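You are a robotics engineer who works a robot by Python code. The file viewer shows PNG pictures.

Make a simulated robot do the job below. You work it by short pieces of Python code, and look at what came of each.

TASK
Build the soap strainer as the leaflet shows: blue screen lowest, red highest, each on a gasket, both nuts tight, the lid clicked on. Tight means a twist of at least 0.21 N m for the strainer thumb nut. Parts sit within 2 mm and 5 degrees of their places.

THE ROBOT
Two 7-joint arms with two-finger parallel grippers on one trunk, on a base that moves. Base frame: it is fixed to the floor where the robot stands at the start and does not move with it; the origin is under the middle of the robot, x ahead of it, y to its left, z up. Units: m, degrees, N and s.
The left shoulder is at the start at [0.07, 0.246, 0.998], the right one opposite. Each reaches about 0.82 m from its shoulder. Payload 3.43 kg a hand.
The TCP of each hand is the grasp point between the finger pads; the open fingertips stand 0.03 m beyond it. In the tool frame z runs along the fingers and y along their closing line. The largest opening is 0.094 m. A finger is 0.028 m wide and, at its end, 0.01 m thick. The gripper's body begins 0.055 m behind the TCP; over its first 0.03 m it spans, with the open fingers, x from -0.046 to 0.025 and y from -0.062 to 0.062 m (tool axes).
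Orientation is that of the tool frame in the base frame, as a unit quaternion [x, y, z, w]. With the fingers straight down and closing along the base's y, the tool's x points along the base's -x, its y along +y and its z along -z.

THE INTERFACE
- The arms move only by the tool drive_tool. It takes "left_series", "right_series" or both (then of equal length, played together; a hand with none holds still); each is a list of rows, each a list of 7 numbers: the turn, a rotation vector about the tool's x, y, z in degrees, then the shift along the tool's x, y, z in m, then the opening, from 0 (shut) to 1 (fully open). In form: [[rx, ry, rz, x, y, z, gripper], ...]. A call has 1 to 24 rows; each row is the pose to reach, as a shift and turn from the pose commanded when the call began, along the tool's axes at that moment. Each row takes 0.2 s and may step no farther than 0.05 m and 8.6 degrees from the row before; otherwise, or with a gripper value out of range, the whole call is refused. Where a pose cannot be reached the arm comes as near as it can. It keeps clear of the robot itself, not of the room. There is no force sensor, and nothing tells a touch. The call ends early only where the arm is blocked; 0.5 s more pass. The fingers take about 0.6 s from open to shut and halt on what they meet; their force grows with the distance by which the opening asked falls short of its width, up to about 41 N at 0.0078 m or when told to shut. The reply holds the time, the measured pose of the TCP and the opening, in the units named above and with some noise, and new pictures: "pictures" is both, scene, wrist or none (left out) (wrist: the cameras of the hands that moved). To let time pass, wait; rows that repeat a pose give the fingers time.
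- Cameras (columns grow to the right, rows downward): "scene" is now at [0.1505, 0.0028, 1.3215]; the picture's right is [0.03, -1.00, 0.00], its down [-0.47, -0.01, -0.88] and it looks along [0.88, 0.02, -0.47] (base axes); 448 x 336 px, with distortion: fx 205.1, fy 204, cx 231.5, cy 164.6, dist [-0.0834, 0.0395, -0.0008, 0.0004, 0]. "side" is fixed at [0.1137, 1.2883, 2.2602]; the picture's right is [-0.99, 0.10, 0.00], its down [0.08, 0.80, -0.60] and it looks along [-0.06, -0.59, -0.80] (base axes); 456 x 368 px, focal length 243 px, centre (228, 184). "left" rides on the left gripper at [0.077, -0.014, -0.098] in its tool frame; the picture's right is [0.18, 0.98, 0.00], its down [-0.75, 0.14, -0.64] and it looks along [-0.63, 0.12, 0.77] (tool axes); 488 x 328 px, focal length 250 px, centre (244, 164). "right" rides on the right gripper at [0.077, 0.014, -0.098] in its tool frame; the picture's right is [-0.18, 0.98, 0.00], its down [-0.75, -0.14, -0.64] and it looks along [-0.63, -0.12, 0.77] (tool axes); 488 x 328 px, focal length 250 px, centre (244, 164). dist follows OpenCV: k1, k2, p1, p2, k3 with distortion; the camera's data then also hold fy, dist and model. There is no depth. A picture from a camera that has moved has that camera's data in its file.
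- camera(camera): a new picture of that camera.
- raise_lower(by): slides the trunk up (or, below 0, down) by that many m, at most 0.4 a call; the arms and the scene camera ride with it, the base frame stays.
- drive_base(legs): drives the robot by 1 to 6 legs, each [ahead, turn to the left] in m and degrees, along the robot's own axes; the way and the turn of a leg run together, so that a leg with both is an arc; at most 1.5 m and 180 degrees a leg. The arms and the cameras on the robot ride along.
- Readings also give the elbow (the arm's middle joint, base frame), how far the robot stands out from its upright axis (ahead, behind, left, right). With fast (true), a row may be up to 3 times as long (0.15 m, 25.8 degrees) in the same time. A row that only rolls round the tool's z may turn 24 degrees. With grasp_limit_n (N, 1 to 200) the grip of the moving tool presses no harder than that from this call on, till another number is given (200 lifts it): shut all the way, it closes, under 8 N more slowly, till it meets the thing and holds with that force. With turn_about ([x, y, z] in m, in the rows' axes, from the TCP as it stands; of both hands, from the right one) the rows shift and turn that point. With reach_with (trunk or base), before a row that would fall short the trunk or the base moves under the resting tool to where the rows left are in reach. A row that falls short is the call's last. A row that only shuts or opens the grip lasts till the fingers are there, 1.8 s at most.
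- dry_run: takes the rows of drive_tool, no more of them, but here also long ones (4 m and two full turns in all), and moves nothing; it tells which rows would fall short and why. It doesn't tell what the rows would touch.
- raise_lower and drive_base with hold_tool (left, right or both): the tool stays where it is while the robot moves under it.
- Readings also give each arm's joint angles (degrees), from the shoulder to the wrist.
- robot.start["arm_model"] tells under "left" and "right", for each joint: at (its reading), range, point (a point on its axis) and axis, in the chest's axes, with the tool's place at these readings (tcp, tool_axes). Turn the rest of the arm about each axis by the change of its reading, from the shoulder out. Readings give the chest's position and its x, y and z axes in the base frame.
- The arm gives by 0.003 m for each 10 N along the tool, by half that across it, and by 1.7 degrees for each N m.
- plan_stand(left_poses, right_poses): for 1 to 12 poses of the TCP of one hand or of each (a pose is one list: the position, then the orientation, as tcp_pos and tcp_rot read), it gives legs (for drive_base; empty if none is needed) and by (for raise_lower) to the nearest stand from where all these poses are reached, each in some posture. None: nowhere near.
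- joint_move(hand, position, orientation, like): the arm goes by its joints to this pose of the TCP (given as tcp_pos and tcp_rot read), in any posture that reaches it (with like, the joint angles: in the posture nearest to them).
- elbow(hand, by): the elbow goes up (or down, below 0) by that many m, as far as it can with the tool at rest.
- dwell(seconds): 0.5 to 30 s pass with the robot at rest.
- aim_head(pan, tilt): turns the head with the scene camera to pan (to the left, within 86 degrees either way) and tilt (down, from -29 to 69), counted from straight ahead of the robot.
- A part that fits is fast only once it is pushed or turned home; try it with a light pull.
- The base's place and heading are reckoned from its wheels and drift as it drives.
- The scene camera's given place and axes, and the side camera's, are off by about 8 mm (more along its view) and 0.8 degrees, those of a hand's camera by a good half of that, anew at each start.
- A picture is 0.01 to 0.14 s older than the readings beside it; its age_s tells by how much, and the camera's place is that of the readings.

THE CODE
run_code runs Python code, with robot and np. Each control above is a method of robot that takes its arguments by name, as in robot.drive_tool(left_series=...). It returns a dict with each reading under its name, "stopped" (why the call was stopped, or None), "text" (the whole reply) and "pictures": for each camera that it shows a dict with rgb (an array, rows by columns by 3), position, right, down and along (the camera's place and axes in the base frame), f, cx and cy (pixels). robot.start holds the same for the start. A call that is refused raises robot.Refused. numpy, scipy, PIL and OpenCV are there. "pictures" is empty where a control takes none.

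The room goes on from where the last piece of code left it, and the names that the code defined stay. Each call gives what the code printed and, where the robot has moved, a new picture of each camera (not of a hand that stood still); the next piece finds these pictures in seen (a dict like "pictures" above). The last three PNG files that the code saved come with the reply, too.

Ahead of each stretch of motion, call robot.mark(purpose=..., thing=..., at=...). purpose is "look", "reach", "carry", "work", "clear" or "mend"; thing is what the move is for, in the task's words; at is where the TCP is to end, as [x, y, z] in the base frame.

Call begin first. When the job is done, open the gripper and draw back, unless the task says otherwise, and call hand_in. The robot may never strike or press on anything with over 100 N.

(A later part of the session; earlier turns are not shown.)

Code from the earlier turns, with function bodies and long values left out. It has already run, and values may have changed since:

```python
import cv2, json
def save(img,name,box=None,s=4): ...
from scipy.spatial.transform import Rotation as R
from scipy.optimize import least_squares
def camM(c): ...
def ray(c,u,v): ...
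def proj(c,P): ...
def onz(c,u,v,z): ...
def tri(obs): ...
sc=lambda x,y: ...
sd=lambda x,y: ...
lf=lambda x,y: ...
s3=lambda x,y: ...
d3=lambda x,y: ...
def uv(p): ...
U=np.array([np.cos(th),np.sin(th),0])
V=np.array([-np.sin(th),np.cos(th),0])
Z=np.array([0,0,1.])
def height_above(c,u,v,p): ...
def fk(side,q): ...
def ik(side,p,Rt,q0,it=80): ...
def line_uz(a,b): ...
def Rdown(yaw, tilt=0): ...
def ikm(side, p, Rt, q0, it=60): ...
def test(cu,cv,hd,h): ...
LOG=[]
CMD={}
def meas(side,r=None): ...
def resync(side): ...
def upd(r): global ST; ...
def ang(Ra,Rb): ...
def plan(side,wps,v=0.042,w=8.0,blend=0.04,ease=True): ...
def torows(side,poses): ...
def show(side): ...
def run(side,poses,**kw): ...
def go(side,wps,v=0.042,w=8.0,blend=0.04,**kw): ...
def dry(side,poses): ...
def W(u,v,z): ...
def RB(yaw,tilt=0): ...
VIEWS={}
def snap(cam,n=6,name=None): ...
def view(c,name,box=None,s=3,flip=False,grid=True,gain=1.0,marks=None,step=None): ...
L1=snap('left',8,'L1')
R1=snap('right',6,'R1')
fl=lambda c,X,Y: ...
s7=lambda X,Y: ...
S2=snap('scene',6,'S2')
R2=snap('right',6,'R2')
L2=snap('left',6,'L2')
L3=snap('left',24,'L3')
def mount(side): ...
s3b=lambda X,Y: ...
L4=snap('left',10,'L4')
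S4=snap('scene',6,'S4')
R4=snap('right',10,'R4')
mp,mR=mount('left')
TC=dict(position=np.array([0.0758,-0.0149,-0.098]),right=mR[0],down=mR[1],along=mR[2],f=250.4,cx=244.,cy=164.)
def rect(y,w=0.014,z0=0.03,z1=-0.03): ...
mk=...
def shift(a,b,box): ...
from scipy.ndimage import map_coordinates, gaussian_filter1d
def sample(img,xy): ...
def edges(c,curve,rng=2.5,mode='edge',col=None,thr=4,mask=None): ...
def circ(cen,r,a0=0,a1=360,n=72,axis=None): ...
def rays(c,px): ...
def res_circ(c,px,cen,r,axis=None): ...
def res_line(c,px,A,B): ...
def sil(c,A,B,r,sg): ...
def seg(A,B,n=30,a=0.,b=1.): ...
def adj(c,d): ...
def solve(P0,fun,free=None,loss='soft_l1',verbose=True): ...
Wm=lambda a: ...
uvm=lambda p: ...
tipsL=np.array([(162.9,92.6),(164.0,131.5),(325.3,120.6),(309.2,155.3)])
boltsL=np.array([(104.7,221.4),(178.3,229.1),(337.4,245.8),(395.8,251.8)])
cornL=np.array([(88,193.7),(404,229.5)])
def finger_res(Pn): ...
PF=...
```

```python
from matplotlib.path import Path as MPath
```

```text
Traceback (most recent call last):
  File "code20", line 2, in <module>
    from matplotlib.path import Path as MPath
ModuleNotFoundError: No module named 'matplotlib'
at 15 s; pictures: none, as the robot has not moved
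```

```python
def polymask(polys,dil=2):
    m=np.zeros((328,488),np.uint8)
    for p in polys: cv2.fillPoly(m,[np.round(p).astype(np.int32)],1)
    m=cv2.dilate(m,np.ones((2*dil+1,2*dil+1),np.uint8))
    return lambda q:m[np.clip(q[:,1].astype(int),0,327),np.clip(q[:,0].astype(int),0,487)]==0
GL=[[(163,92),(164,132),(157,160),(141,199),(329,221),(309,155),(325,120),(337,122),(352,148),(366,153),(406,219),(412,221),(426,245),(488,328),(0,328),(22,238),(42,202),(60,178),(68,178),(116,114),(131,113),(145,91)]]
GR=[[(144,120),(157,121),(174,156),(152,235),(363,209),(334,135),(333,88),(355,87),(373,110),(388,111),(452,183),(464,183),(488,213),(488,328),(0,328),(34,262),(50,231),(62,230),(110,154),(123,150),(134,126)]]
MASK={'left':polymask(GL),'right':polymask(GR),'scene':None}
PAR=dict(mL=PF['mL'],fing=PF['fing'],bolt=PF['bolt'],corn=PF['corn'],mR=np.zeros(6),mS=np.zeros(6),
  fix=np.array([864,-15,868,2.4]),fdim=np.array([70,4,100,58.]),fring=np.array([31.5,28,4.]),rodh=200.,mat=np.array([1060,207,864,2.4]),bk=np.array([1012.7,250,933,25.5]))
MK={'left':'mL','right':'mR','scene':'mS'}
def cam(name,Pn=None):
    Pn=Pn or PAR;c=VIEWS[name];d=Pn[MK[c['cam']]]+Pn.get('d'+name,0)
    return adj(c,d)
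def fx(Pn,a,b,h=0):
    u,v,z,y=Pn['fix'];y=np.radians(y)
    return Wm([u+a*np.cos(y)-b*np.sin(y),v+a*np.sin(y)+b*np.cos(y),z+h])
def mt(Pn,a,b):
    u,v,z,y=Pn['mat'];y=np.radians(y)
    return Wm([u+a*np.cos(y)-b*np.sin(y),v+a*np.sin(y)+b*np.cos(y),z])
G={}
G['pFL']=lambda p:fx(p,-p['fdim'][3],p['fdim'][2]);G['pBL']=lambda p:fx(p,p['fdim'][3],p['fdim'][2])
G['pFR']=lambda p:fx(p,-p['fdim'][3],-p['fdim'][2]);G['pBR']=lambda p:fx(p,p['fdim'][3],-p['fdim'][2])
G['rLb']=lambda p:fx(p,0,p['fdim'][0]);G['rRb']=lambda p:fx(p,0,-p['fdim'][0])
G['rLt']=lambda p:fx(p,0,p['fdim'][0],p['rodh']);G['rRt']=lambda p:fx(p,0,-p['fdim'][0],p['rodh'])
G['ringc']=lambda p:fx(p,0,0,p['fring'][2]/2);G['matc']=lambda p:mt(p,0,0);G['bkc']=lambda p:Wm(p['bk'][:3])
OBS=[]
def addpt(v,g,px,s=0.7): OBS.append((v,'pt',G[g] if isinstance(g,str) else g,np.array(px,float),s,g if isinstance(g,str) else ''))
for v,g,px in [('L1','pFL',(236,45.2)),('L1','pBL',(265.7,113.6)),('L1','pBR',(167.6,153)),('L1','pFR',(123.9,99.2)),('L1','rLb',(233.6,91.2)),('L1','ringc',(195.9,107.2)),('L1','rLt',(228.7,180)),
  ('L4','pBL',(98.6,120.3)),('L4','rLb',(38.3,116.2)),('L4','rRb',(28.2,185.7)),('L4','matc',(253.4,119.7)),('L4','bkc',(234.8,79.5)),('L1','bkc',(384.4,151.2)),
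  ('R4','pFR',(361.3,74.6)),('R4','rRb',(391.7,85.7)),('R4','rLb',(470,30.8)),('R4','ringc',(429.2,59.6)),('R4','rRt',(461,144)),('R1','pFR',(405.5,119.7)),('R1','rRb',(446.3,132.5)),
  ('S1','pFL',(155.7,261.7)),('S1','pBL',(145,231)),('S1','pFR',(225.7,230.4)),('S1','pBR',(208.1,208.1)),('S1','ringc',(185.1,230.3)),('S1','rRt',(201.4,162.5)),('S1','rLb',(161.4,240.5)),('S1','rRb',(206.4,221.7)),('S1','matc',(104.3,213)),('S1','bkc',(76.3,211.3)),
  ('S4','pFL',(167.6,298.2)),('S4','pBL',(156.8,267)),('S4','pFR',(226.4,266.4)),('S4','ringc',(191.2,266.4)),('S4','rLb',(171,277)),('S4','rRb',(210,258.2)),('S4','matc',(119,247.6)),('S4','rLt',(159.2,231.5))]:
    addpt(v,g,px)
PRI={'fring':(np.array([31.5,28,4.]),np.array([3,3,2.])),'fdim':(np.array([70,4,100,58.]),np.array([5,1,10,10.])),'mat':(PAR['mat'].copy(),np.array([30,30,10,3.])),'bk':(PAR['bk'].copy(),np.array([20,20,20,3.])),'mR':(np.zeros(6),np.array([3,3,3,.35,.35,.35])),'mS':(np.zeros(6),np.array([6,6,10,.6,.6,.6]))}
def obs_res(o,Pn,c):
    v,k,g,px,s,_=o
    if k=='pt': return (proj(c,g(Pn))[0]-px)/s
    if k=='circ': return res_circ(c,px,*g(Pn))/s
    if k=='line': return res_line(c,px,*g(Pn))/s
    if k=='sil': return res_line(c,px,*sil(c,*g(Pn)))/s
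SIGV={'left':np.array([.3,.3,.3,.05,.05,.05]),'right':np.array([.3,.3,.3,.05,.05,.05]),'scene':np.array([1,1,1,.1,.1,.1])}
def BA(free=None,obs=None,verbose=True,fing=True):
    global PAR
    obs=OBS if obs is None else obs
    vs=sorted({o[0] for o in obs})
    for v in vs: PAR.setdefault('d'+v,np.zeros(6))
    def fun(Pn):
        cs={v:cam(v,Pn) for v in vs}
        out=[obs_res(o,Pn,cs[o[0]]) for o in obs]+[Pn['d'+v]/SIGV[VIEWS[v]['cam']] for v in vs]
        out+=[(Pn[k]-m)/s for k,(m,s) in PRI.items() if free is None or k in free]
        return out+(finger_res(Pn) if fing else [])
    PAR=solve(PAR,fun,free=free,verbose=verbose)
def report(obs=None):
    for o in obs or OBS:
        r=obs_res(o,PAR,cam(o[0]))*o[4]
        print(o[0],o[1],o[5],r.round(1) if o[1]=='pt' else (len(r),r.mean().round(2),r.std().round(2)),end=' | ')
BA();report()
```

```text
n 169 rms 0.52 med 0.22
  mL [ 0.29 -0.46 -3.14  0.02  0.31  0.16] +- [0.43 0.8  1.19 0.22 0.15 0.08]
  fing [13.09 29.92 46.94] +- [0.35 0.69 0.3 ]
  bolt [ 23.63 -62.65  21.15  38.56] +- [0.98 1.19 0.41 0.73]
  corn [ 22.86 -53.98  46.33] +- [1.12 1.34 0.95]
  mR [ 0.35 -0.45  6.25  0.08 -0.21  0.02] +- [2.52 2.15 3.82 0.25 0.3  0.26]
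  mS [-1.96  5.69  4.44 -0.11 -0.68 -0.2 ] +- [3.71 4.1  3.98 0.37 0.35 0.24]
  fix [860.89  -8.26 872.58   2.46] +- [1.09 0.8  1.59 0.24]
  fdim [67.79  4.   99.58 59.38] +- [0.5  1.   0.57 0.49]
  fring [31.5  28.    3.88] +- [3.   3.   1.68]
  rodh 202.19 +- 1.34
  mat [1065.92  199.68  868.33    2.4 ] +- [1.56 1.46 3.2  3.  ]
  bk [1005.81  251.06  941.     25.5 ] +- [0.83 0.87 2.06 3.  ]
  dL1 [-0.01  0.04 -0.05 -0.01 -0.   -0.01] +- [0.3  0.3  0.3  0.05 0.05 0.05]
  dL4 [-0.   -0.04  0.02  0.01 -0.    0.01] +- [0.3  0.29 0.3  0.05 0.05 0.05]
  dR1 [ 0.03 -0.09 -0.03  0.02  0.01 -0.01] +- [0.3  0.31 0.3  0.05 0.05 0.05]
  dR4 [-0.03  0.09  0.05 -0.01 -0.01  0.01] +- [0.3  0.31 0.3  0.05 0.05 0.05]
  dS1 [-0.09 -0.13  0.15  0.03 -0.01 -0.  ] +- [0.92 0.94 0.99 0.1  0.09 0.1 ]
  dS4 [ 0.03  0.25 -0.11 -0.03 -0.   -0.  ] +- [0.93 0.97 0.98 0.09 0.09 0.1 ]
L1 pt pFL [-0.1 -0.1] | L1 pt pBL [0.3 0.7] | L1 pt pBR [-0.7  0.1] | L1 pt pFR [-0.6  0.3] | L1 pt rLb [ 0.  -0.3] | L1 pt ringc [0.2 0.4] | L1 pt rLt [0.1 0.1] | L4 pt pBL [-0.4 -0. ] | L4 pt rLb [ 0.3 -0.4] | L4 pt rRb [-0.  -0.4] | L4 pt matc [ 0.  -0.1] | L4 pt bkc [0.  0.4] | L1 pt bkc [ 0.3 -0.6] | R4 pt pFR [0.7 0.3] | R4 pt rRb [ 0.3 -0.7] | R4 pt rLb [-0.2 -0.2] | R4 pt ringc [-0.3  0.4] | R4 pt rRt [-0.5  1.6] | R1 pt pFR [ 0.8 -0.1] | R1 pt rRb [-0.4 -0.9] | S1 pt pFL [-0.   0.1] | S1 pt pBL [ 0.1 -0.2] | S1 pt pFR [-0.1 -0.1] | S1 pt pBR [-0.9 -0.7] | S1 pt ringc [-0.1 -0. ] | S1 pt rRt [0.  0.2] | S1 pt rLb [ 0.3 -0.2] | S1 pt rRb [0.1 0.2] | S1 pt matc [ 0.1 -0.2] | S1 pt bkc [-0.   0.4] | S4 pt pFL [-0.4  0.3] | S4 pt pBL [-0.3  0. ] | S4 pt pFR [0.1 0.1] | S4 pt ringc [0.1 0.2] | S4 pt rLb [ 0.4 -0.2] | S4 pt rRb [-0.3 -0.4] | S4 pt matc [0. 0.] | S4 pt rLt [0.4 0.2] |
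at 15 s; pictures: none, as the robot has not moved
```

```python
def facing(c,cen):
    d=uv(np.array(c['position'])-cen);return np.degrees(np.arctan2(d[1],d[0]))
def thin(px,n=40): return px if len(px)<=n else px[np.linspace(0,len(px)-1,n).astype(int)]
def addcirc(v,g,a0=0,a1=360,rel=True,s=0.6,name='',n=None,nomask=False,obs=None,**kw):
    c=cam(v);gg=g(PAR);cen,r=gg[:2];f0=facing(c,cen) if rel else 0
    n=n or max(8,int((a1-a0)/8))
    if 'mask' not in kw: kw['mask']=None if nomask else MASK[c['cam']]
    px=edges(c,proj(c,circ(cen,r,f0+a0,f0+a1,n,gg[2] if len(gg)>2 else None)),**kw)
    if len(px): (OBS if obs is None else obs).append((v,'circ',g,px,s,name))
def addline(v,g,a=0.05,b=0.95,s=0.7,name='',n=20,obs=None,**kw):
    c=cam(v);A,B=g(PAR);kw.setdefault('mask',MASK[c['cam']]);px=edges(c,proj(c,seg(A,B,n,a,b)),**kw)
    if len(px): (OBS if obs is None else obs).append((v,'line',g,px,s,name))
def addsil(v,g,a=0.05,b=0.95,s=0.7,name='',n=20,sides=(1,-1),obs=None,**kw):
    c=cam(v);kw.setdefault('mask',MASK[c['cam']])
    for sg in sides:
        gg=(lambda p,sg=sg:(*g(p),sg));px=edges(c,proj(c,seg(*sil(c,*gg(PAR)),n,a,b)),**kw)
        if len(px): (OBS if obs is None else obs).append((v,'sil',gg,px,s,name))
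def overlay(v,name,box=None,s=4,gain=1.3,extra=(),obs=None,pts=True):
    c=cam(v);mk=[]
    for o in (OBS if obs is None else obs):
        if o[0]!=v: continue
        if o[1]=='pt': mk.append((proj(c,o[2](PAR)),(0,255,255)))
        else:
            g=o[2](PAR)
            if o[1]=='circ': mk.append((proj(c,circ(g[0],g[1],axis=g[2] if len(g)>2 else None)),(0,255,0)))
            if o[1]=='line': mk.append((proj(c,seg(*g)),(0,255,0)))
            if o[1]=='sil': mk.append((proj(c,seg(*sil(c,*g))),(0,255,0)))
            if pts: mk.append((o[3],(255,0,0),'pt'))
    for e in extra: mk.append((proj(c,e),(0,255,255)))
    view(c,name,box,s,gain=gain,marks=mk)
gRodL=lambda p:(G['rLb'](p),G['rLt'](p),p['fdim'][1]/1000);gRodR=lambda p:(G['rRb'](p),G['rRt'](p),p['fdim'][1]/1000)
gOb=lambda p:(fx(p,0,0,0),p['fring'][0]/1000);gOt=lambda p:(fx(p,0,0,p['fring'][2]),p['fring'][0]/1000)
gIb=lambda p:(fx(p,0,0,0),p['fring'][1]/1000);gIt=lambda p:(fx(p,0,0,p['fring'][2]),p['fring'][1]/1000)
def addring(v,**kw):
    # left normal of a CCW circle points outward in these pictures
    addcirc(v,gOb,-80,80,name='Ob',rng=1.8,col=(.6,.6,.6),**kw);addcirc(v,gOt,100,260,name='Ot',rng=1.8,col=(.6,.6,.6),**kw)
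    addcirc(v,gIt,-80,80,name='It',rng=1.8,col=(-.6,-.6,-.6),**kw);addcirc(v,gIb,100,260,name='Ib',rng=1.8,col=(-.6,-.6,-.6),**kw)
c=cam('L1');cv_=proj(c,circ(*gOb(PAR)));t=cv_[1]-cv_[0];print('outward?',np.dot([t[1],-t[0]],cv_[0]-cv_.mean(0)))
```

```text
outward? -27.52649796739989
at 15 s; pictures: none, as the robot has not moved
```

```python
_edges=edges
def edges(c,curve,col=None,**kw): return _edges(c,curve,col=None if col is None else -np.array(col,float),**kw)
OBS=[o for o in OBS if not(o[5] in('ringc','bkc') and o[0][0]!='S')]
N0=len(OBS)
gBk=lambda p:(Wm(p['bk'][:3]),p['bk'][3]/1000)
def auto1():
    global OBS
    OBS=OBS[:N0]
    for v in ('L1','L4','R4'): addring(v)
    addsil('L1',gRodL,0.03,0.6,rng=1.6);addsil('L4',gRodL,0.02,0.1,rng=1.8,n=8);addsil('L4',gRodR,0.02,0.2,rng=1.6,n=10)
    addsil('R4',gRodR,0.03,0.9,rng=1.6);addsil('R4',gRodL,0.02,0.1,rng=1.6,n=8);addsil('R1',gRodR,0.02,0.25,rng=1.8,n=10)
    e=lambda a,b:(lambda p:(G[a](p),G[b](p)))
    addline('L1',e('pBL','pBR'),rng=2,name='back');addline('L1',e('pFL','pBL'),rng=2,name='left');addline('R4',e('pBL','pBR'),rng=2,name='back');addline('L4',e('pFR','pBR'),rng=2,name='right');addline('R1',e('pBL','pBR'),rng=2,name='back')
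    addline('L4',lambda p:(mt(p,0,0),mt(p,0,150)),rng=4,name='matback',col=(-.7,0,.7) );addline('L4',lambda p:(mt(p,0,0),mt(p,-180,0)),0.3,rng=4,name='matright')
    addline('L1',lambda p:(mt(p,0,90),mt(p,0,210)),rng=4,name='matback')
    for v in('L1','L4'): addcirc(v,gBk,mode='ridge',rng=3,name='bk',thr=2)
auto1();BA(verbose=False);auto1();BA();report(OBS[N0:])
overlay('L4','a.png',(0,0,370,230),4);overlay('L1','b.png',(110,30,488,190),4)
```

```text
n 720 rms 0.7 med 0.24
  mL [ 0.43 -0.82 -3.25 -0.1   0.26  0.14] +- [0.34 0.69 1.18 0.16 0.11 0.08]
  fing [13.13 29.95 46.96] +- [0.34 0.69 0.3 ]
  bolt [ 24.05 -62.73  21.09  38.45] +- [0.86 1.14 0.37 0.66]
  corn [ 23.19 -54.03  46.26] +- [1.06 1.3  0.91]
  mR [ 1.69  0.3   8.8   0.2  -0.06  0.02] +- [1.97 1.82 2.51 0.16 0.24 0.2 ]
  mS [ 0.58  4.58  7.29 -0.17 -0.98 -0.2 ] +- [3.58 4.14 3.82 0.37 0.34 0.22]
  fix [861.32  -8.61 873.61   2.43] +- [0.89 0.6  1.39 0.14]
  fdim [67.8   3.79 99.25 58.59] +- [0.23 0.08 0.31 0.32]
  fring [32.53 28.38  5.04] +- [0.17 0.17 0.44]
  rodh 201.06 +- 1.3
  mat [1057.43  200.68  876.33   -1.57] +- [1.35 1.5  2.41 0.38]
  bk [1006.58  249.71  942.28   26.56] +- [0.54 0.59 1.37 0.15]
  dL1 [-0.01 -0.03 -0.08  0.01  0.01 -0.03] +- [0.29 0.28 0.31 0.05 0.05 0.05]
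  dL4 [ 0.03  0.02  0.04 -0.01 -0.02  0.03] +- [0.3  0.28 0.3  0.05 0.05 0.05]
  dR1 [ 0.1  -0.1  -0.08  0.02  0.03 -0.02] +- [0.32 0.31 0.31 0.05 0.05 0.05]
  dR4 [-0.08  0.11  0.11 -0.01 -0.03  0.02] +- [0.31 0.31 0.32 0.05 0.05 0.05]
  dS1 [-0.1  -0.2   0.2   0.03 -0.01  0.01] +- [0.92 0.96 1.   0.1  0.09 0.1 ]
  dS4 [ 0.12  0.31 -0.14 -0.04 -0.01 -0.02] +- [0.94 1.   0.99 0.1  0.09 0.1 ]
L1 circ Ob (20, np.float64(0.18), np.float64(0.11)) | L1 circ Ot (19, np.float64(0.01), np.float64(0.89)) | L1 circ It (20, np.float64(-0.08), np.float64(0.12)) | L1 circ Ib (20, np.float64(0.1), np.float64(0.09)) | L4 circ Ob (17, np.float64(0.42), np.float64(0.49)) | L4 circ Ot (11, np.float64(0.3), np.float64(1.43)) | L4 circ It (17, np.float64(-0.1), np.float64(0.14)) | L4 circ Ib (18, np.float64(0.1), np.float64(0.13)) | R4 circ Ob (20, np.float64(0.1), np.float64(0.2)) | R4 circ Ot (20, np.float64(-0.43), np.float64(0.13)) | R4 circ It (20, np.float64(-0.29), np.float64(0.31)) | R4 circ Ib (20, np.float64(0.2), np.float64(0.11)) | L1 sil  (20, np.float64(-0.11), np.float64(0.23)) | L1 sil  (20, np.float64(0.06), np.float64(0.14)) | L4 sil  (7, np.float64(0.02), np.float64(0.04)) | L4 sil  (8, np.float64(-0.19), np.float64(0.1)) | L4 sil  (9, np.float64(0.06), np.float64(0.07)) | L4 sil  (10, np.float64(-0.1), np.float64(0.16)) | R4 sil  (19, np.float64(-0.07), np.float64(0.37)) | R4 sil  (20, np.float64(0.03), np.float64(0.16)) | R4 sil  (8, np.float64(0.07), np.float64(0.09)) | R4 sil  (8, np.float64(-0.09), np.float64(0.09)) | R1 sil  (10, np.float64(0.08), np.float64(0.06)) | R1 sil  (10, np.float64(0.01), np.float64(0.4)) | L1 line back (19, np.float64(0.06), np.float64(0.11)) | L1 line left (20, np.float64(-0.05), np.float64(0.09)) | R4 line back (18, np.float64(0.12), np.float64(0.13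)) | L4 line right (8, np.float64(-0.33), np.float64(0.09)) | R1 line back (7, np.float64(0.17), np.float64(0.7)) | L4 line matback (3, np.float64(-0.76), np.float64(0.3)) | L4 line matright (15, np.float64(-0.19), np.float64(0.97)) | L1 line matback (19, np.float64(0.07), np.float64(0.21)) | L1 circ bk (34, np.float64(0.1), np.float64(0.12)) | L4 circ bk (45, np.float64(-0.04), np.float64(0.18)) |
at 15 s; pictures: a.png, b.png
```

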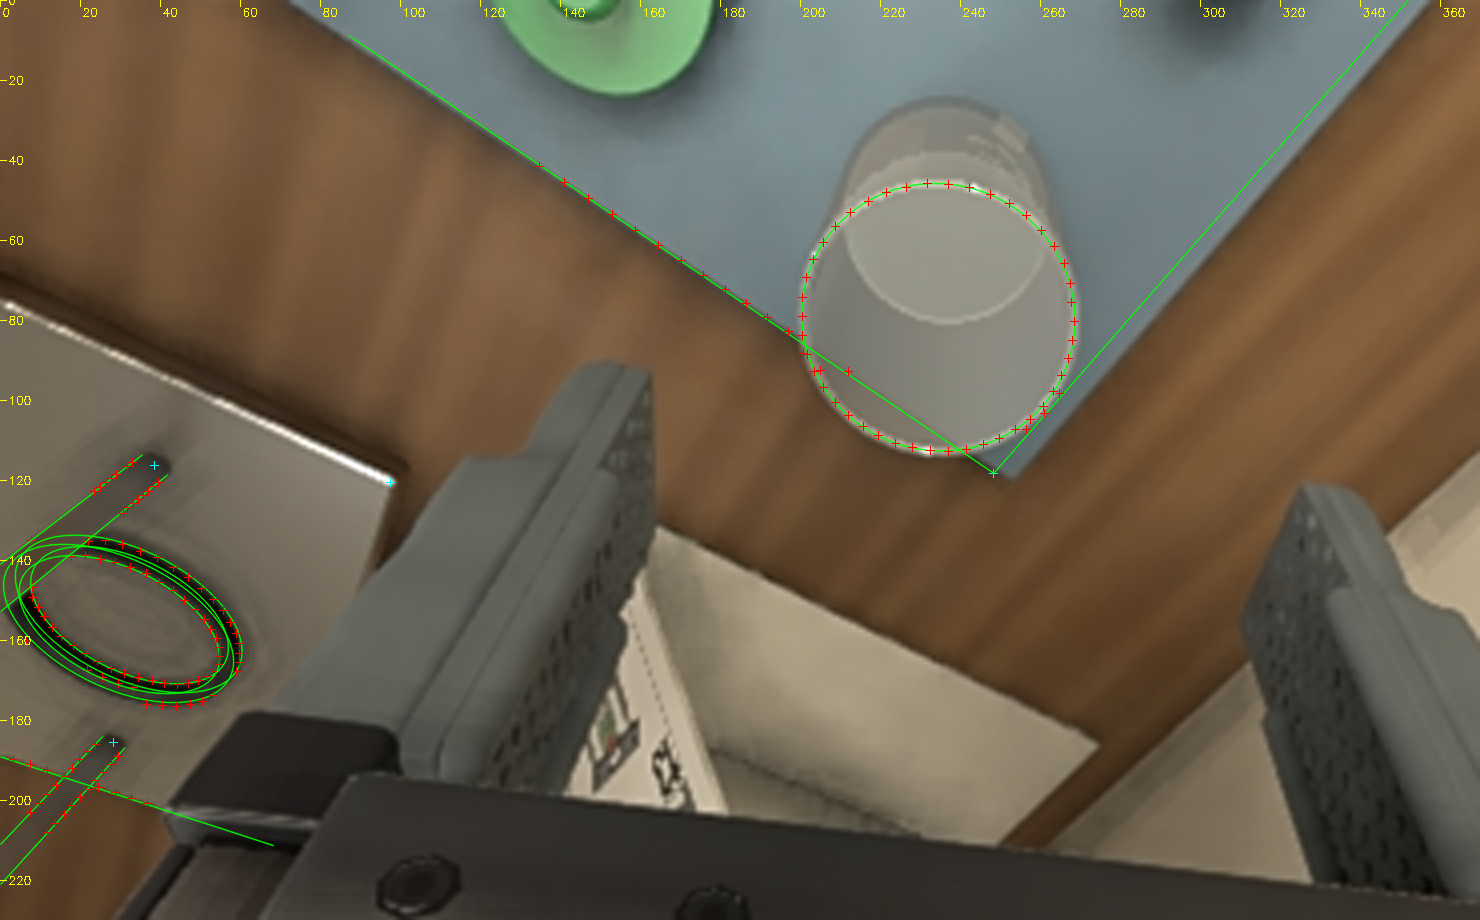

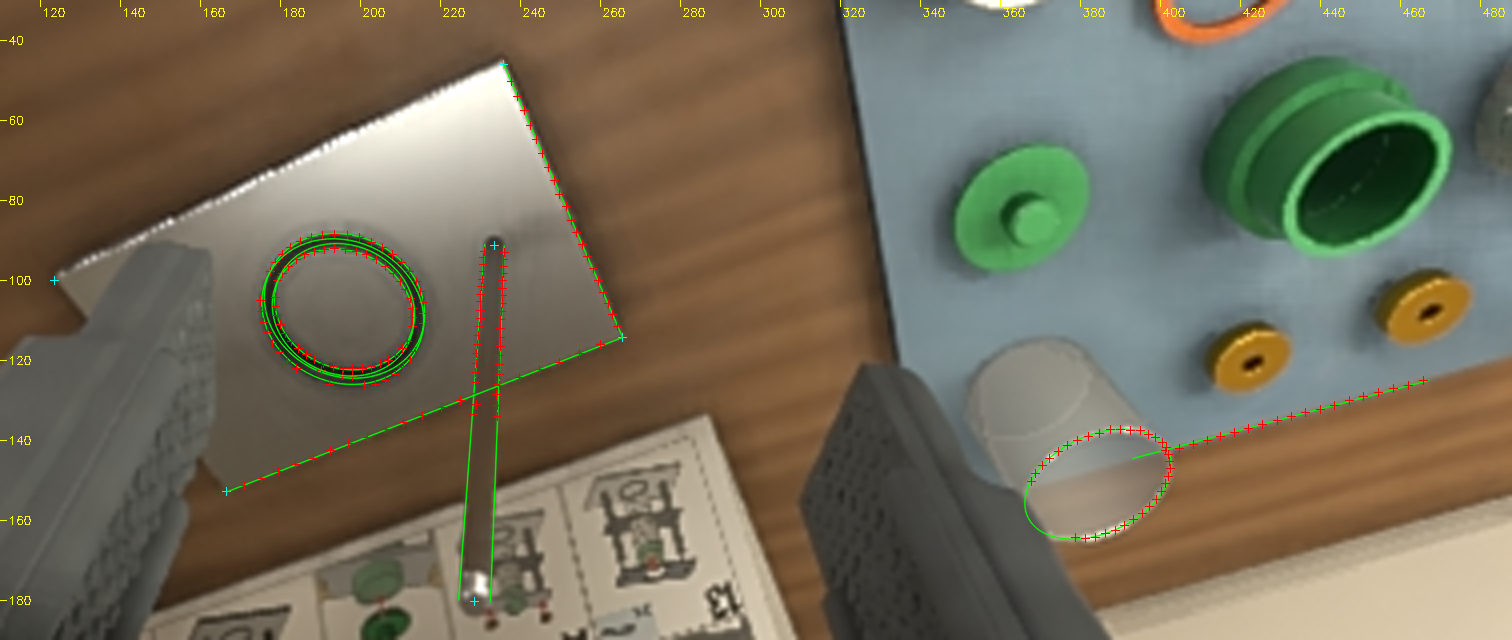

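```python
PAR['mat']=np.array([1065.9,199.7,868.3,-1.8]);PAR['bkb']=np.array([26.5]);PRI['bkb']=(np.array([26.5]),np.array([3.]))
def auto1():
    global OBS
    OBS=OBS[:N0]
    for v in ('L1','L4','R4'): addring(v)
    addsil('L1',gRodL,0.03,0.6,rng=1.6);addsil('L4',gRodL,0.02,0.1,rng=1.8,n=8);addsil('L4',gRodR,0.02,0.2,rng=1.6,n=10)
    addsil('R4',gRodR,0.03,0.9,rng=1.6);addsil('R4',gRodL,0.02,0.1,rng=1.6,n=8);addsil('R1',gRodR,0.02,0.25,rng=1.8,n=10)
    e=lambda a,b:(lambda p:(G[a](p),G[b](p)))
    addline('L1',e('pBL','pBR'),rng=2,name='back');addline('L1',e('pFL','pBL'),rng=2,name='left');addline('R4',e('pBL','pBR'),rng=2,name='back');addline('L4',e('pFR','pBR'),rng=2,name='right');addline('R1',e('pBL','pBR'),rng=2,name='back')
    addline('L4',lambda p:(mt(p,0,0),mt(p,0,130)),0.3,rng=4,name='matback',col=(.5,0,-.7) );addline('L4',lambda p:(mt(p,0,0),mt(p,-180,0)),0.4,rng=4,name='matright',col=(-.5,0,.7))
    addline('L1',lambda p:(mt(p,0,100),mt(p,0,240)),rng=4,name='matback',col=(.5,0,-.7))
    addline('L1',lambda p:(mt(p,-70,0),mt(p,-240,0)),rng=3,name='matright',col=(.5,.6,.7))
    for v in('L1','L4'): addcirc(v,gBk,mode='ridge',rng=3,name='bk',thr=2)
auto1();BA(verbose=False);auto1();BA();report(OBS[-6:])
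b=Wm(PAR['bk'][:3]);ex=[circ(np.r_[b[:2],z],r) for z,r in [(.868,.0265)]]
overlay('L4','a.png',(180,0,300,130),8,extra=ex);overlay('L1','b.png',(330,100,420,180),10,extra=ex)
```

```text
n 766 rms 0.49 med 0.21
  mL [ 0.31 -0.56 -3.18 -0.02  0.31  0.15] +- [0.33 0.66 1.18 0.14 0.1  0.07]
  fing [13.1  29.92 46.95] +- [0.35 0.69 0.29]
  bolt [ 23.71 -62.65  21.15  38.55] +- [0.85 1.12 0.36 0.64]
  corn [ 22.93 -53.98  46.33] +- [1.07 1.29 0.91]
  mR [ 1.35 -0.12  8.23  0.2  -0.1   0.07] +- [1.92 1.81 2.51 0.16 0.24 0.2 ]
  mS [-1.56  5.82  6.01 -0.1  -0.72 -0.13] +- [3.25 4.1  3.65 0.36 0.31 0.22]
  fix [861.33  -8.53 872.87   2.44] +- [0.82 0.58 1.36 0.13]
  fdim [67.83  3.81 99.29 58.81] +- [0.23 0.08 0.31 0.31]
  fring [32.51 28.65  6.15] +- [0.17 0.16 0.41]
  rodh 201.68 +- 1.21
  mat [1065.87  199.4   869.79   -0.76] +- [0.67 0.77 1.38 0.19]
  bk [1006.52  249.84  942.24   26.55] +- [0.53 0.58 1.28 0.13]
  dL1 [-0.    0.03 -0.08 -0.    0.   -0.03] +- [0.29 0.28 0.31 0.05 0.05 0.05]
  dL4 [ 0.   -0.03  0.05  0.01 -0.01  0.03] +- [0.3  0.28 0.3  0.05 0.05 0.05]
  dR1 [ 0.08 -0.14 -0.06  0.02  0.02 -0.02] +- [0.31 0.33 0.3  0.05 0.05 0.05]
  dR4 [-0.07  0.14  0.1  -0.02 -0.02  0.02] +- [0.3  0.33 0.31 0.05 0.05 0.05]
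  dS1 [-0.11 -0.18  0.18  0.03 -0.01  0.01] +- [0.92 0.95 1.   0.1  0.09 0.1 ]
  dS4 [ 0.07  0.31 -0.13 -0.04 -0.   -0.01] +- [0.93 1.   0.99 0.1  0.09 0.1 ]
  bkb [26.5] +- [3.]
L4 line matback (20, np.float64(-0.01), np.float64(0.04)) | L4 line matright (20, np.float64(-0.04), np.float64(0.27)) | L1 line matback (20, np.float64(0.04), np.float64(0.04)) | L1 line matright (17, np.float64(-0.01), np.float64(0.07)) | L1 circ bk (34, np.float64(0.09), np.float64(0.11)) | L4 circ bk (45, np.float64(-0.03), np.float64(0.19)) |
at 15 s; pictures: a.png, b.png
```

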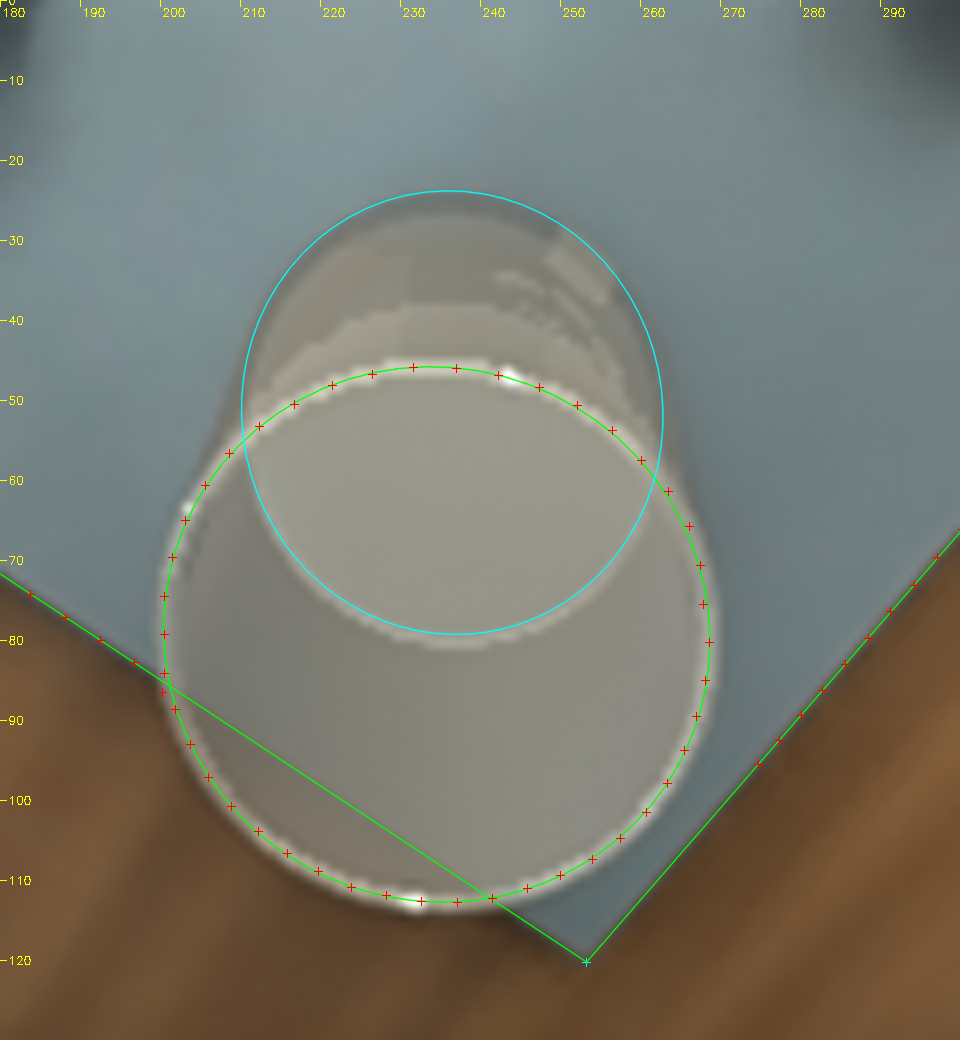

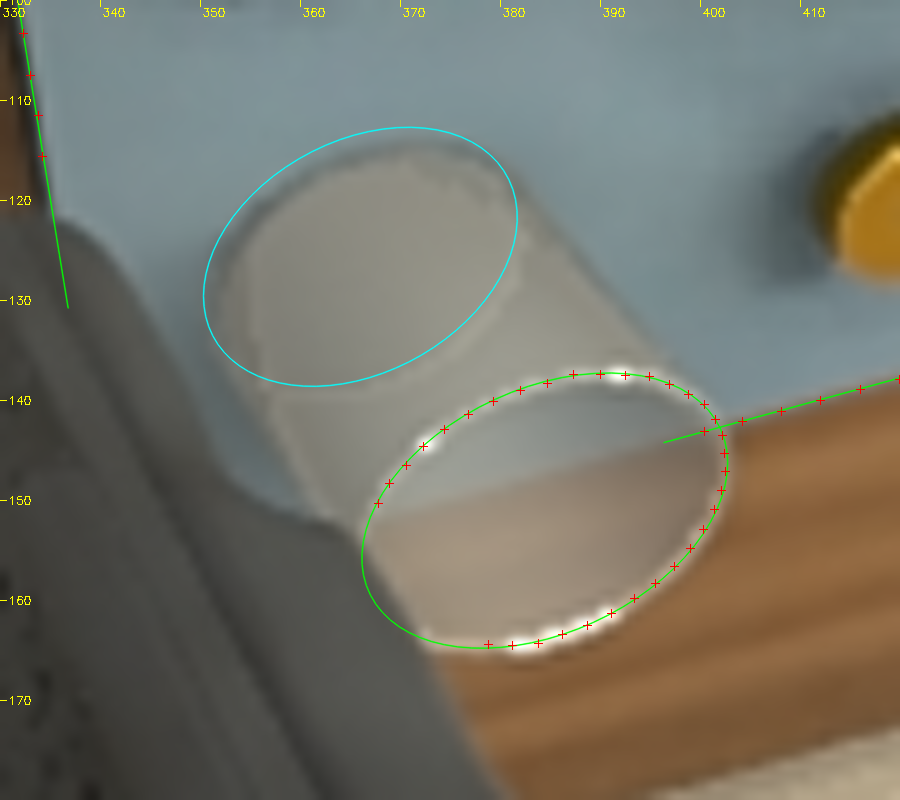

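```python
MOUNT={'left':[],'right':[]}
def note_mount(c):
    side=c['cam'];p,Rm=meas(side,c['st']);mp,mR=mount(side);M=camM(c);u_,_,vt=np.linalg.svd(M);Rt=(u_@vt).T@mR
    MOUNT[side].append(np.r_[Rt.T@(np.array(c['position'])-p),R.from_matrix(Rt.T@Rm).as_rotvec()])
for c in (L1,L2,L3,L4,R1,R2,R4): note_mount(c)
for s_ in MOUNT: print(s_,np.mean(MOUNT[s_],0)*1000,np.std(MOUNT[s_],0)*1000)
MP={'left':np.array([0.0758,-0.0149,-0.0981]),'right':np.array([0.0756,0.0152,-0.097])}
def tcp_of(c):
    side=c['cam'];mp,mR=mount(side);M=camM(c);u_,_,vt=np.linalg.svd(M);Rt=(u_@vt).T@mR
    return np.array(c['position'])-Rt@MP[side],Rt
p,Rt=tcp_of(L4);print(uvm(p),uvm(L4['cmd'][0]))
c=cam('S4')
def in_tool_plane(c,px,p,Rt,axis,val):
    o,d=ray(c,*px);o=Rt.T@(o-p);d=Rt.T@d;return (o+d*(val-o[axis])/d[axis])*1000
for nm,px,ys in [('box top out',(93,197),(0,-.015,-.03)),('box low out',(97,207),(0,-.015,-.03)),('body corner',(94.5,218),(-.046,)),('cam tip',(24,224.5),(-.033,-.015,0.002)),('cam in',(40,227),(-.033,-.015)),('cam top',(31,215.5),(-.015,)),('wrist top',(62,159.5),(0,)),('ring',(84,189),(0,))]:
    print(nm,[in_tool_plane(c,px,p,Rt,1,y).round(0) for y in ys])
def boxw(x0,x1,y0,y1,z0,z1):
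    a=np.array([[x0,y0],[x1,y0],[x1,y1],[x0,y1],[x0,y0]]);L=[np.c_[a,[z0]*5],np.c_[a,[z1]*5]]+[np.array([[x,y,z0],[x,y,z1]]) for x,y in a[:4]];return [l/1000 for l in L]
mk=[(proj(c,p+l@Rt.T),(0,255,0)) for l in boxw(-46,25,-62,62,-55,-85)+boxw(-14,14,-57,-47,30,-55)]
view(c,'a.png',(10,150,120,260),10,gain=1.6,marks=mk)
p,Rt=tcp_of(L1);c=cam('S1');mk=[(proj(c,p+l@Rt.T),(0,255,0)) for l in boxw(-46,25,-62,62,-55,-85)+boxw(-14,14,-57,-47,30,-55)+boxw(-14,14,57,47,30,-55)]
view(c,'b.png',(30,70,170,200),8,gain=1.6,marks=mk)
view(L4,'c.png',None,1);view(snap('side',8),'c.png',(50,100,130,180),12,gain=1.3)
```

```text
left [ 75.6141 -14.3791 -98.5816   0.6521  -0.2001  -0.5889] [0.2534 0.7094 0.7656 1.9119 1.1602 1.275 ]
right [ 75.4332  15.4187 -96.9919  -0.1474  -1.0215   3.5375] [0.215  0.0262 0.0311 0.2424 0.1893 2.0125]
[1013.7373  251.2271 1032.9495] [1012.671   250.0945 1031.    ]
box top out [array([-50.,   0., -93.]), array([ -46.,  -15., -102.]), array([ -43.,  -30., -111.])]
box low out [array([-50.,   0., -56.]), array([-46., -15., -65.]), array([-42., -30., -75.])]
body corner [array([-22., -46., -57.])]
cam tip [array([ 101.,  -33., -124.]), array([ 101.,  -15., -114.]), array([ 102.,    2., -104.])]
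cam in [array([  82.,  -33., -100.]), array([ 82., -15., -89.])]
cam top [array([  84.,  -15., -128.])]
wrist top [array([ -18.,    0., -230.])]
ring [array([ -37.,    0., -129.])]
at 15 s; pictures: a.png, b.png, c.png
```

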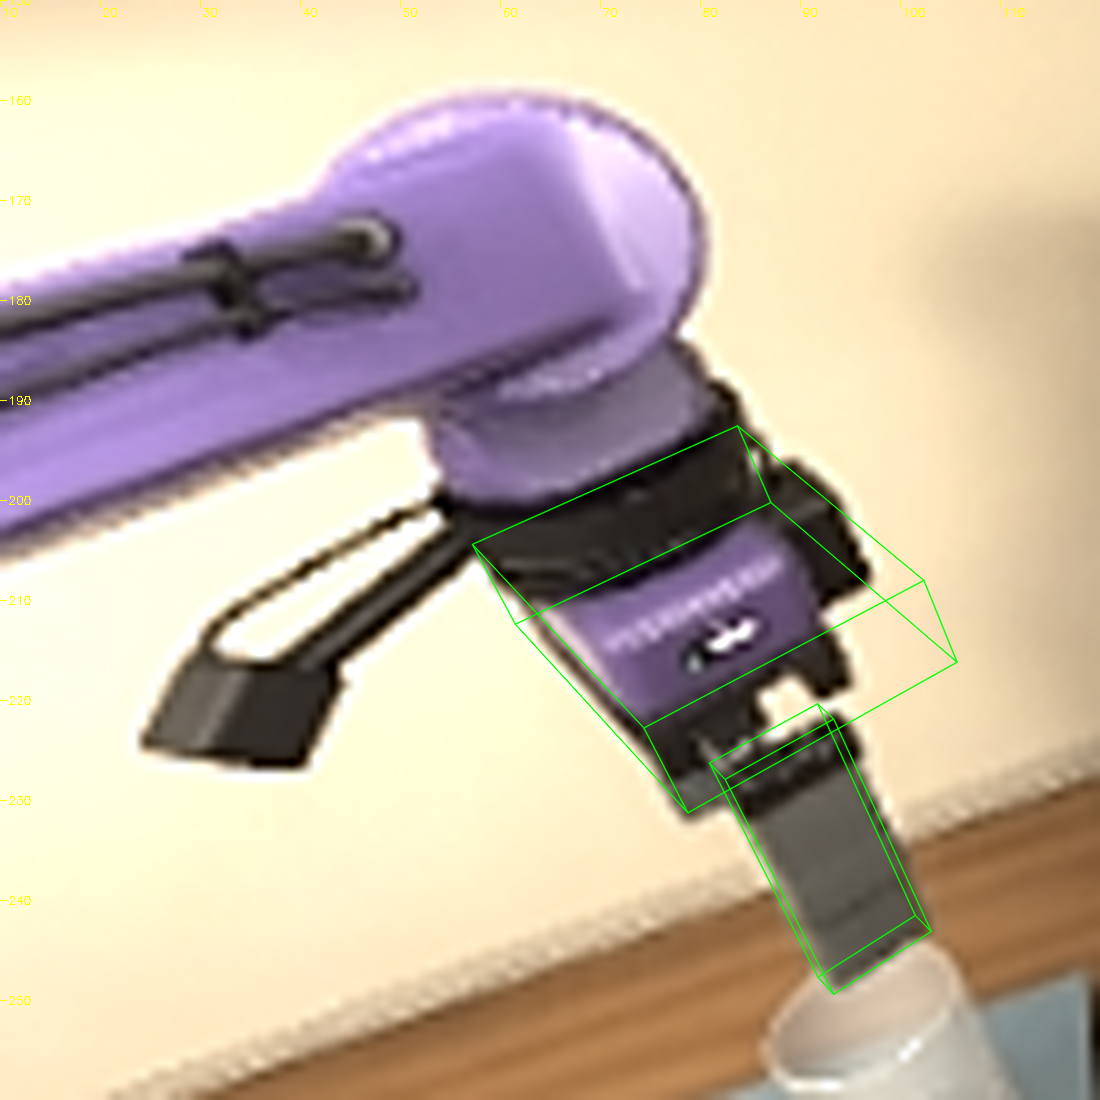

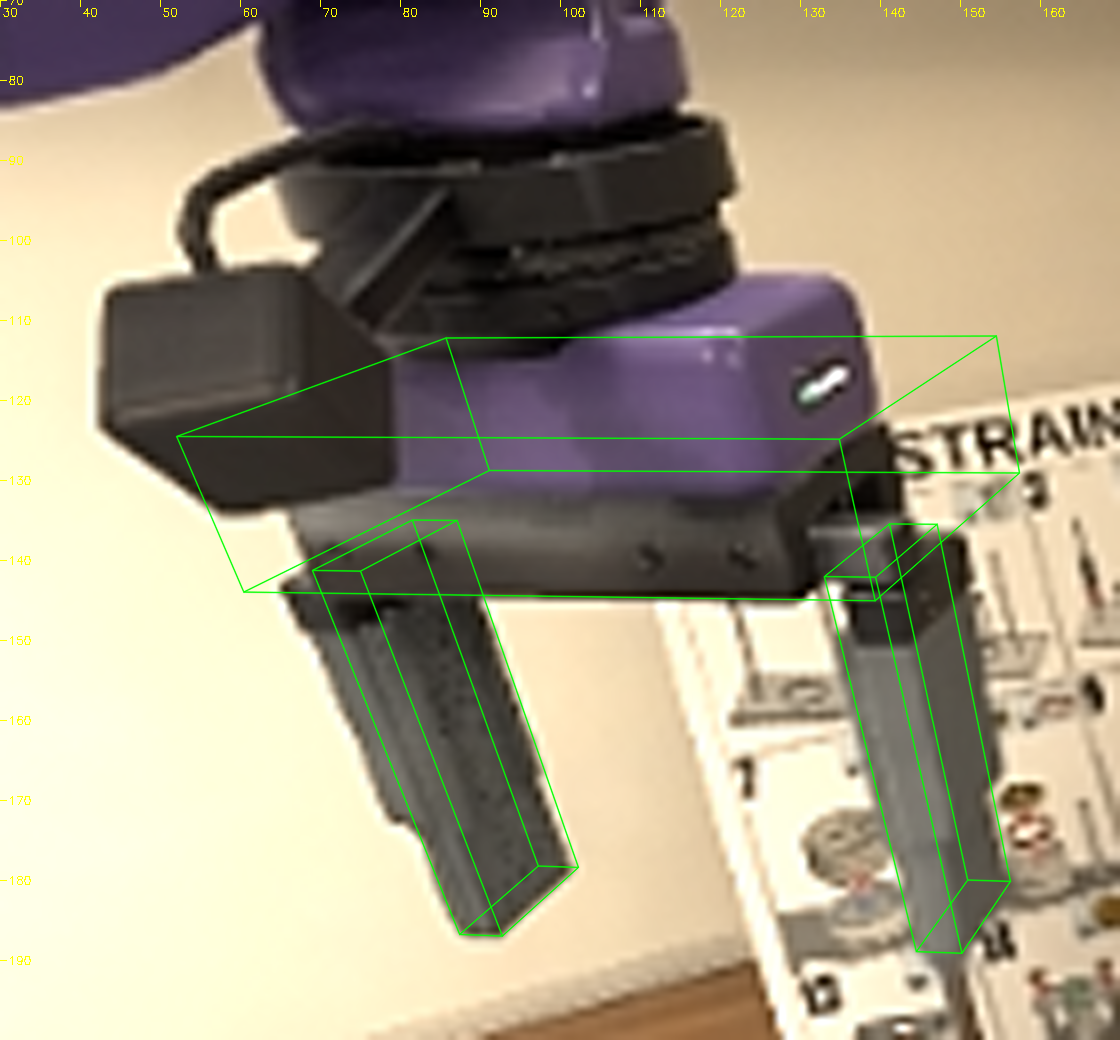

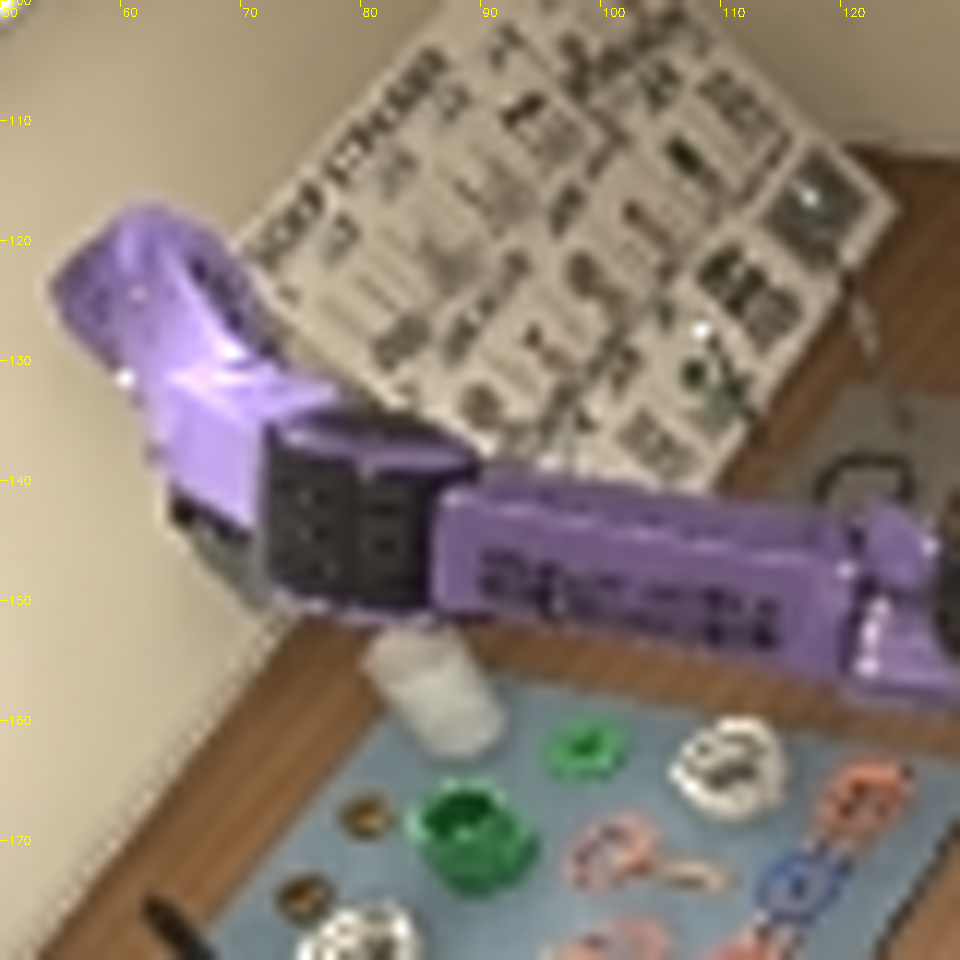

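```python
TC['position']=np.array([0.077,-0.014,-0.098]);PAR['dT']=np.zeros(3);PRI['dT']=(np.zeros(3),np.ones(3)*1.0)
def toolcam(Pn=None):
    Pn=Pn or PAR;return adj(TC,Pn['mL']+np.r_[Pn['dT'],0,0,0])
def finger_res(Pn):
    c=toolcam(Pn);w,zt,g=Pn['fing'];xb,zb,y1,y2=Pn['bolt'];xc,zc,yc=Pn['corn']
    return [(proj(c,np.array([[w,-g,zt],[-w,-g,zt],[w,g,zt],[-w,g,zt]])/1000)-tipsL)/0.5,
      (proj(c,np.array([[xb,-y2,zb],[xb,-y1,zb],[xb,y1,zb],[xb,y2,zb]])/1000)-boltsL)/0.3,
      (proj(c,np.array([[xc,-yc,zc],[xc,yc,zc]])/1000)-cornL)/1.0,[(g-46.9)/0.3,(zt-30)/0.7,(xb-24)/3,(xc-24)/3],Pn['mL']/np.array([3,3,3,.35,.35,.35])]
BA(verbose=False);print({k:PAR[k] for k in('mL','dT','fix','bk','mat')},toolcam()['position'])
def tcp(v,Pn=None):
    Pn=Pn or PAR;c=cam(v,Pn);tc=toolcam(Pn) if c['cam']=='left' else adj(dict(TC,position=mount('right')[0],right=mount('right')[1][0],down=mount('right')[1][1],along=mount('right')[1][2]),Pn['mR'])
    Rt=camM(c).T@camM(tc);return c['position']-Rt@tc['position'],Rt
def sync(v):
    side=VIEWS[v]['cam'];p,Rt=tcp(v)
    print(v,'tcp',uvm(p).round(1),'-cmd',uvm(p-CMD[side][0]).round(1),np.degrees(R.from_matrix(Rt@CMD[side][1].T).as_rotvec()).round(2),'-read',uvm(p-meas(side)[0]).round(1))
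    CMD[side]=(p,Rt)
sync('L4')
def grip(side,g,n=1,**kw): return run(side,[(CMD[side][0],CMD[side][1],g)]*n,**kw)
pg=Wm([*PAR['bk'][:2],PAR['bk'][2]-12]);Rg=RB(-63)
robot.mark(purpose='reach',thing='beaker',at=pg.tolist())
go('left',[(pg+Z*0.05,Rg,0.82),(pg,Rg,0.82,0.025)],v=0.035)
L5=snap('left',6,'L5');sync('L5')
overlay('L5','a.png',(0,0,488,260),3,extra=[circ(*gBk(PAR))])
```

```text
{'mL': array([-0.5577,  0.1892, -2.6667,  0.0108,  0.3281,  0.1424]), 'dT': array([-0.2864,  0.0591,  0.1613]), 'fix': array([861.4839,  -9.254 , 873.261 ,   2.459 ]), 'bk': array([1006.3229,  248.7952,  942.6899,   26.4995]), 'mat': array([1065.5794,  198.4676,  870.337 ,   -0.7406])} [ 0.0782 -0.0151 -0.1001]
L4 tcp [1013.6  250.  1033.1] -cmd [ 0.9 -0.1  2.1] [0.05 0.19 0.07] -read [ 1.6 -1.1  1.9]
left t 17.1 uvz [1.0075 0.2482 0.9291] err mm [ 1.1 -0.6 -1.6] rot err [-0.09  0.07 -0.21] open 0.0769 q [122.3, 51.9, 30.1, 76.5, -39.3, -76.2, -2.7] chest z 1.1712
L5 tcp [1005.2  249.3  929. ] -cmd [-1.1  0.5 -1.6] [-0.01  0.1  -0.28] -read [-2.2  1.  -0.1]
at 17 s; pictures: scene, left, side, a.png
```

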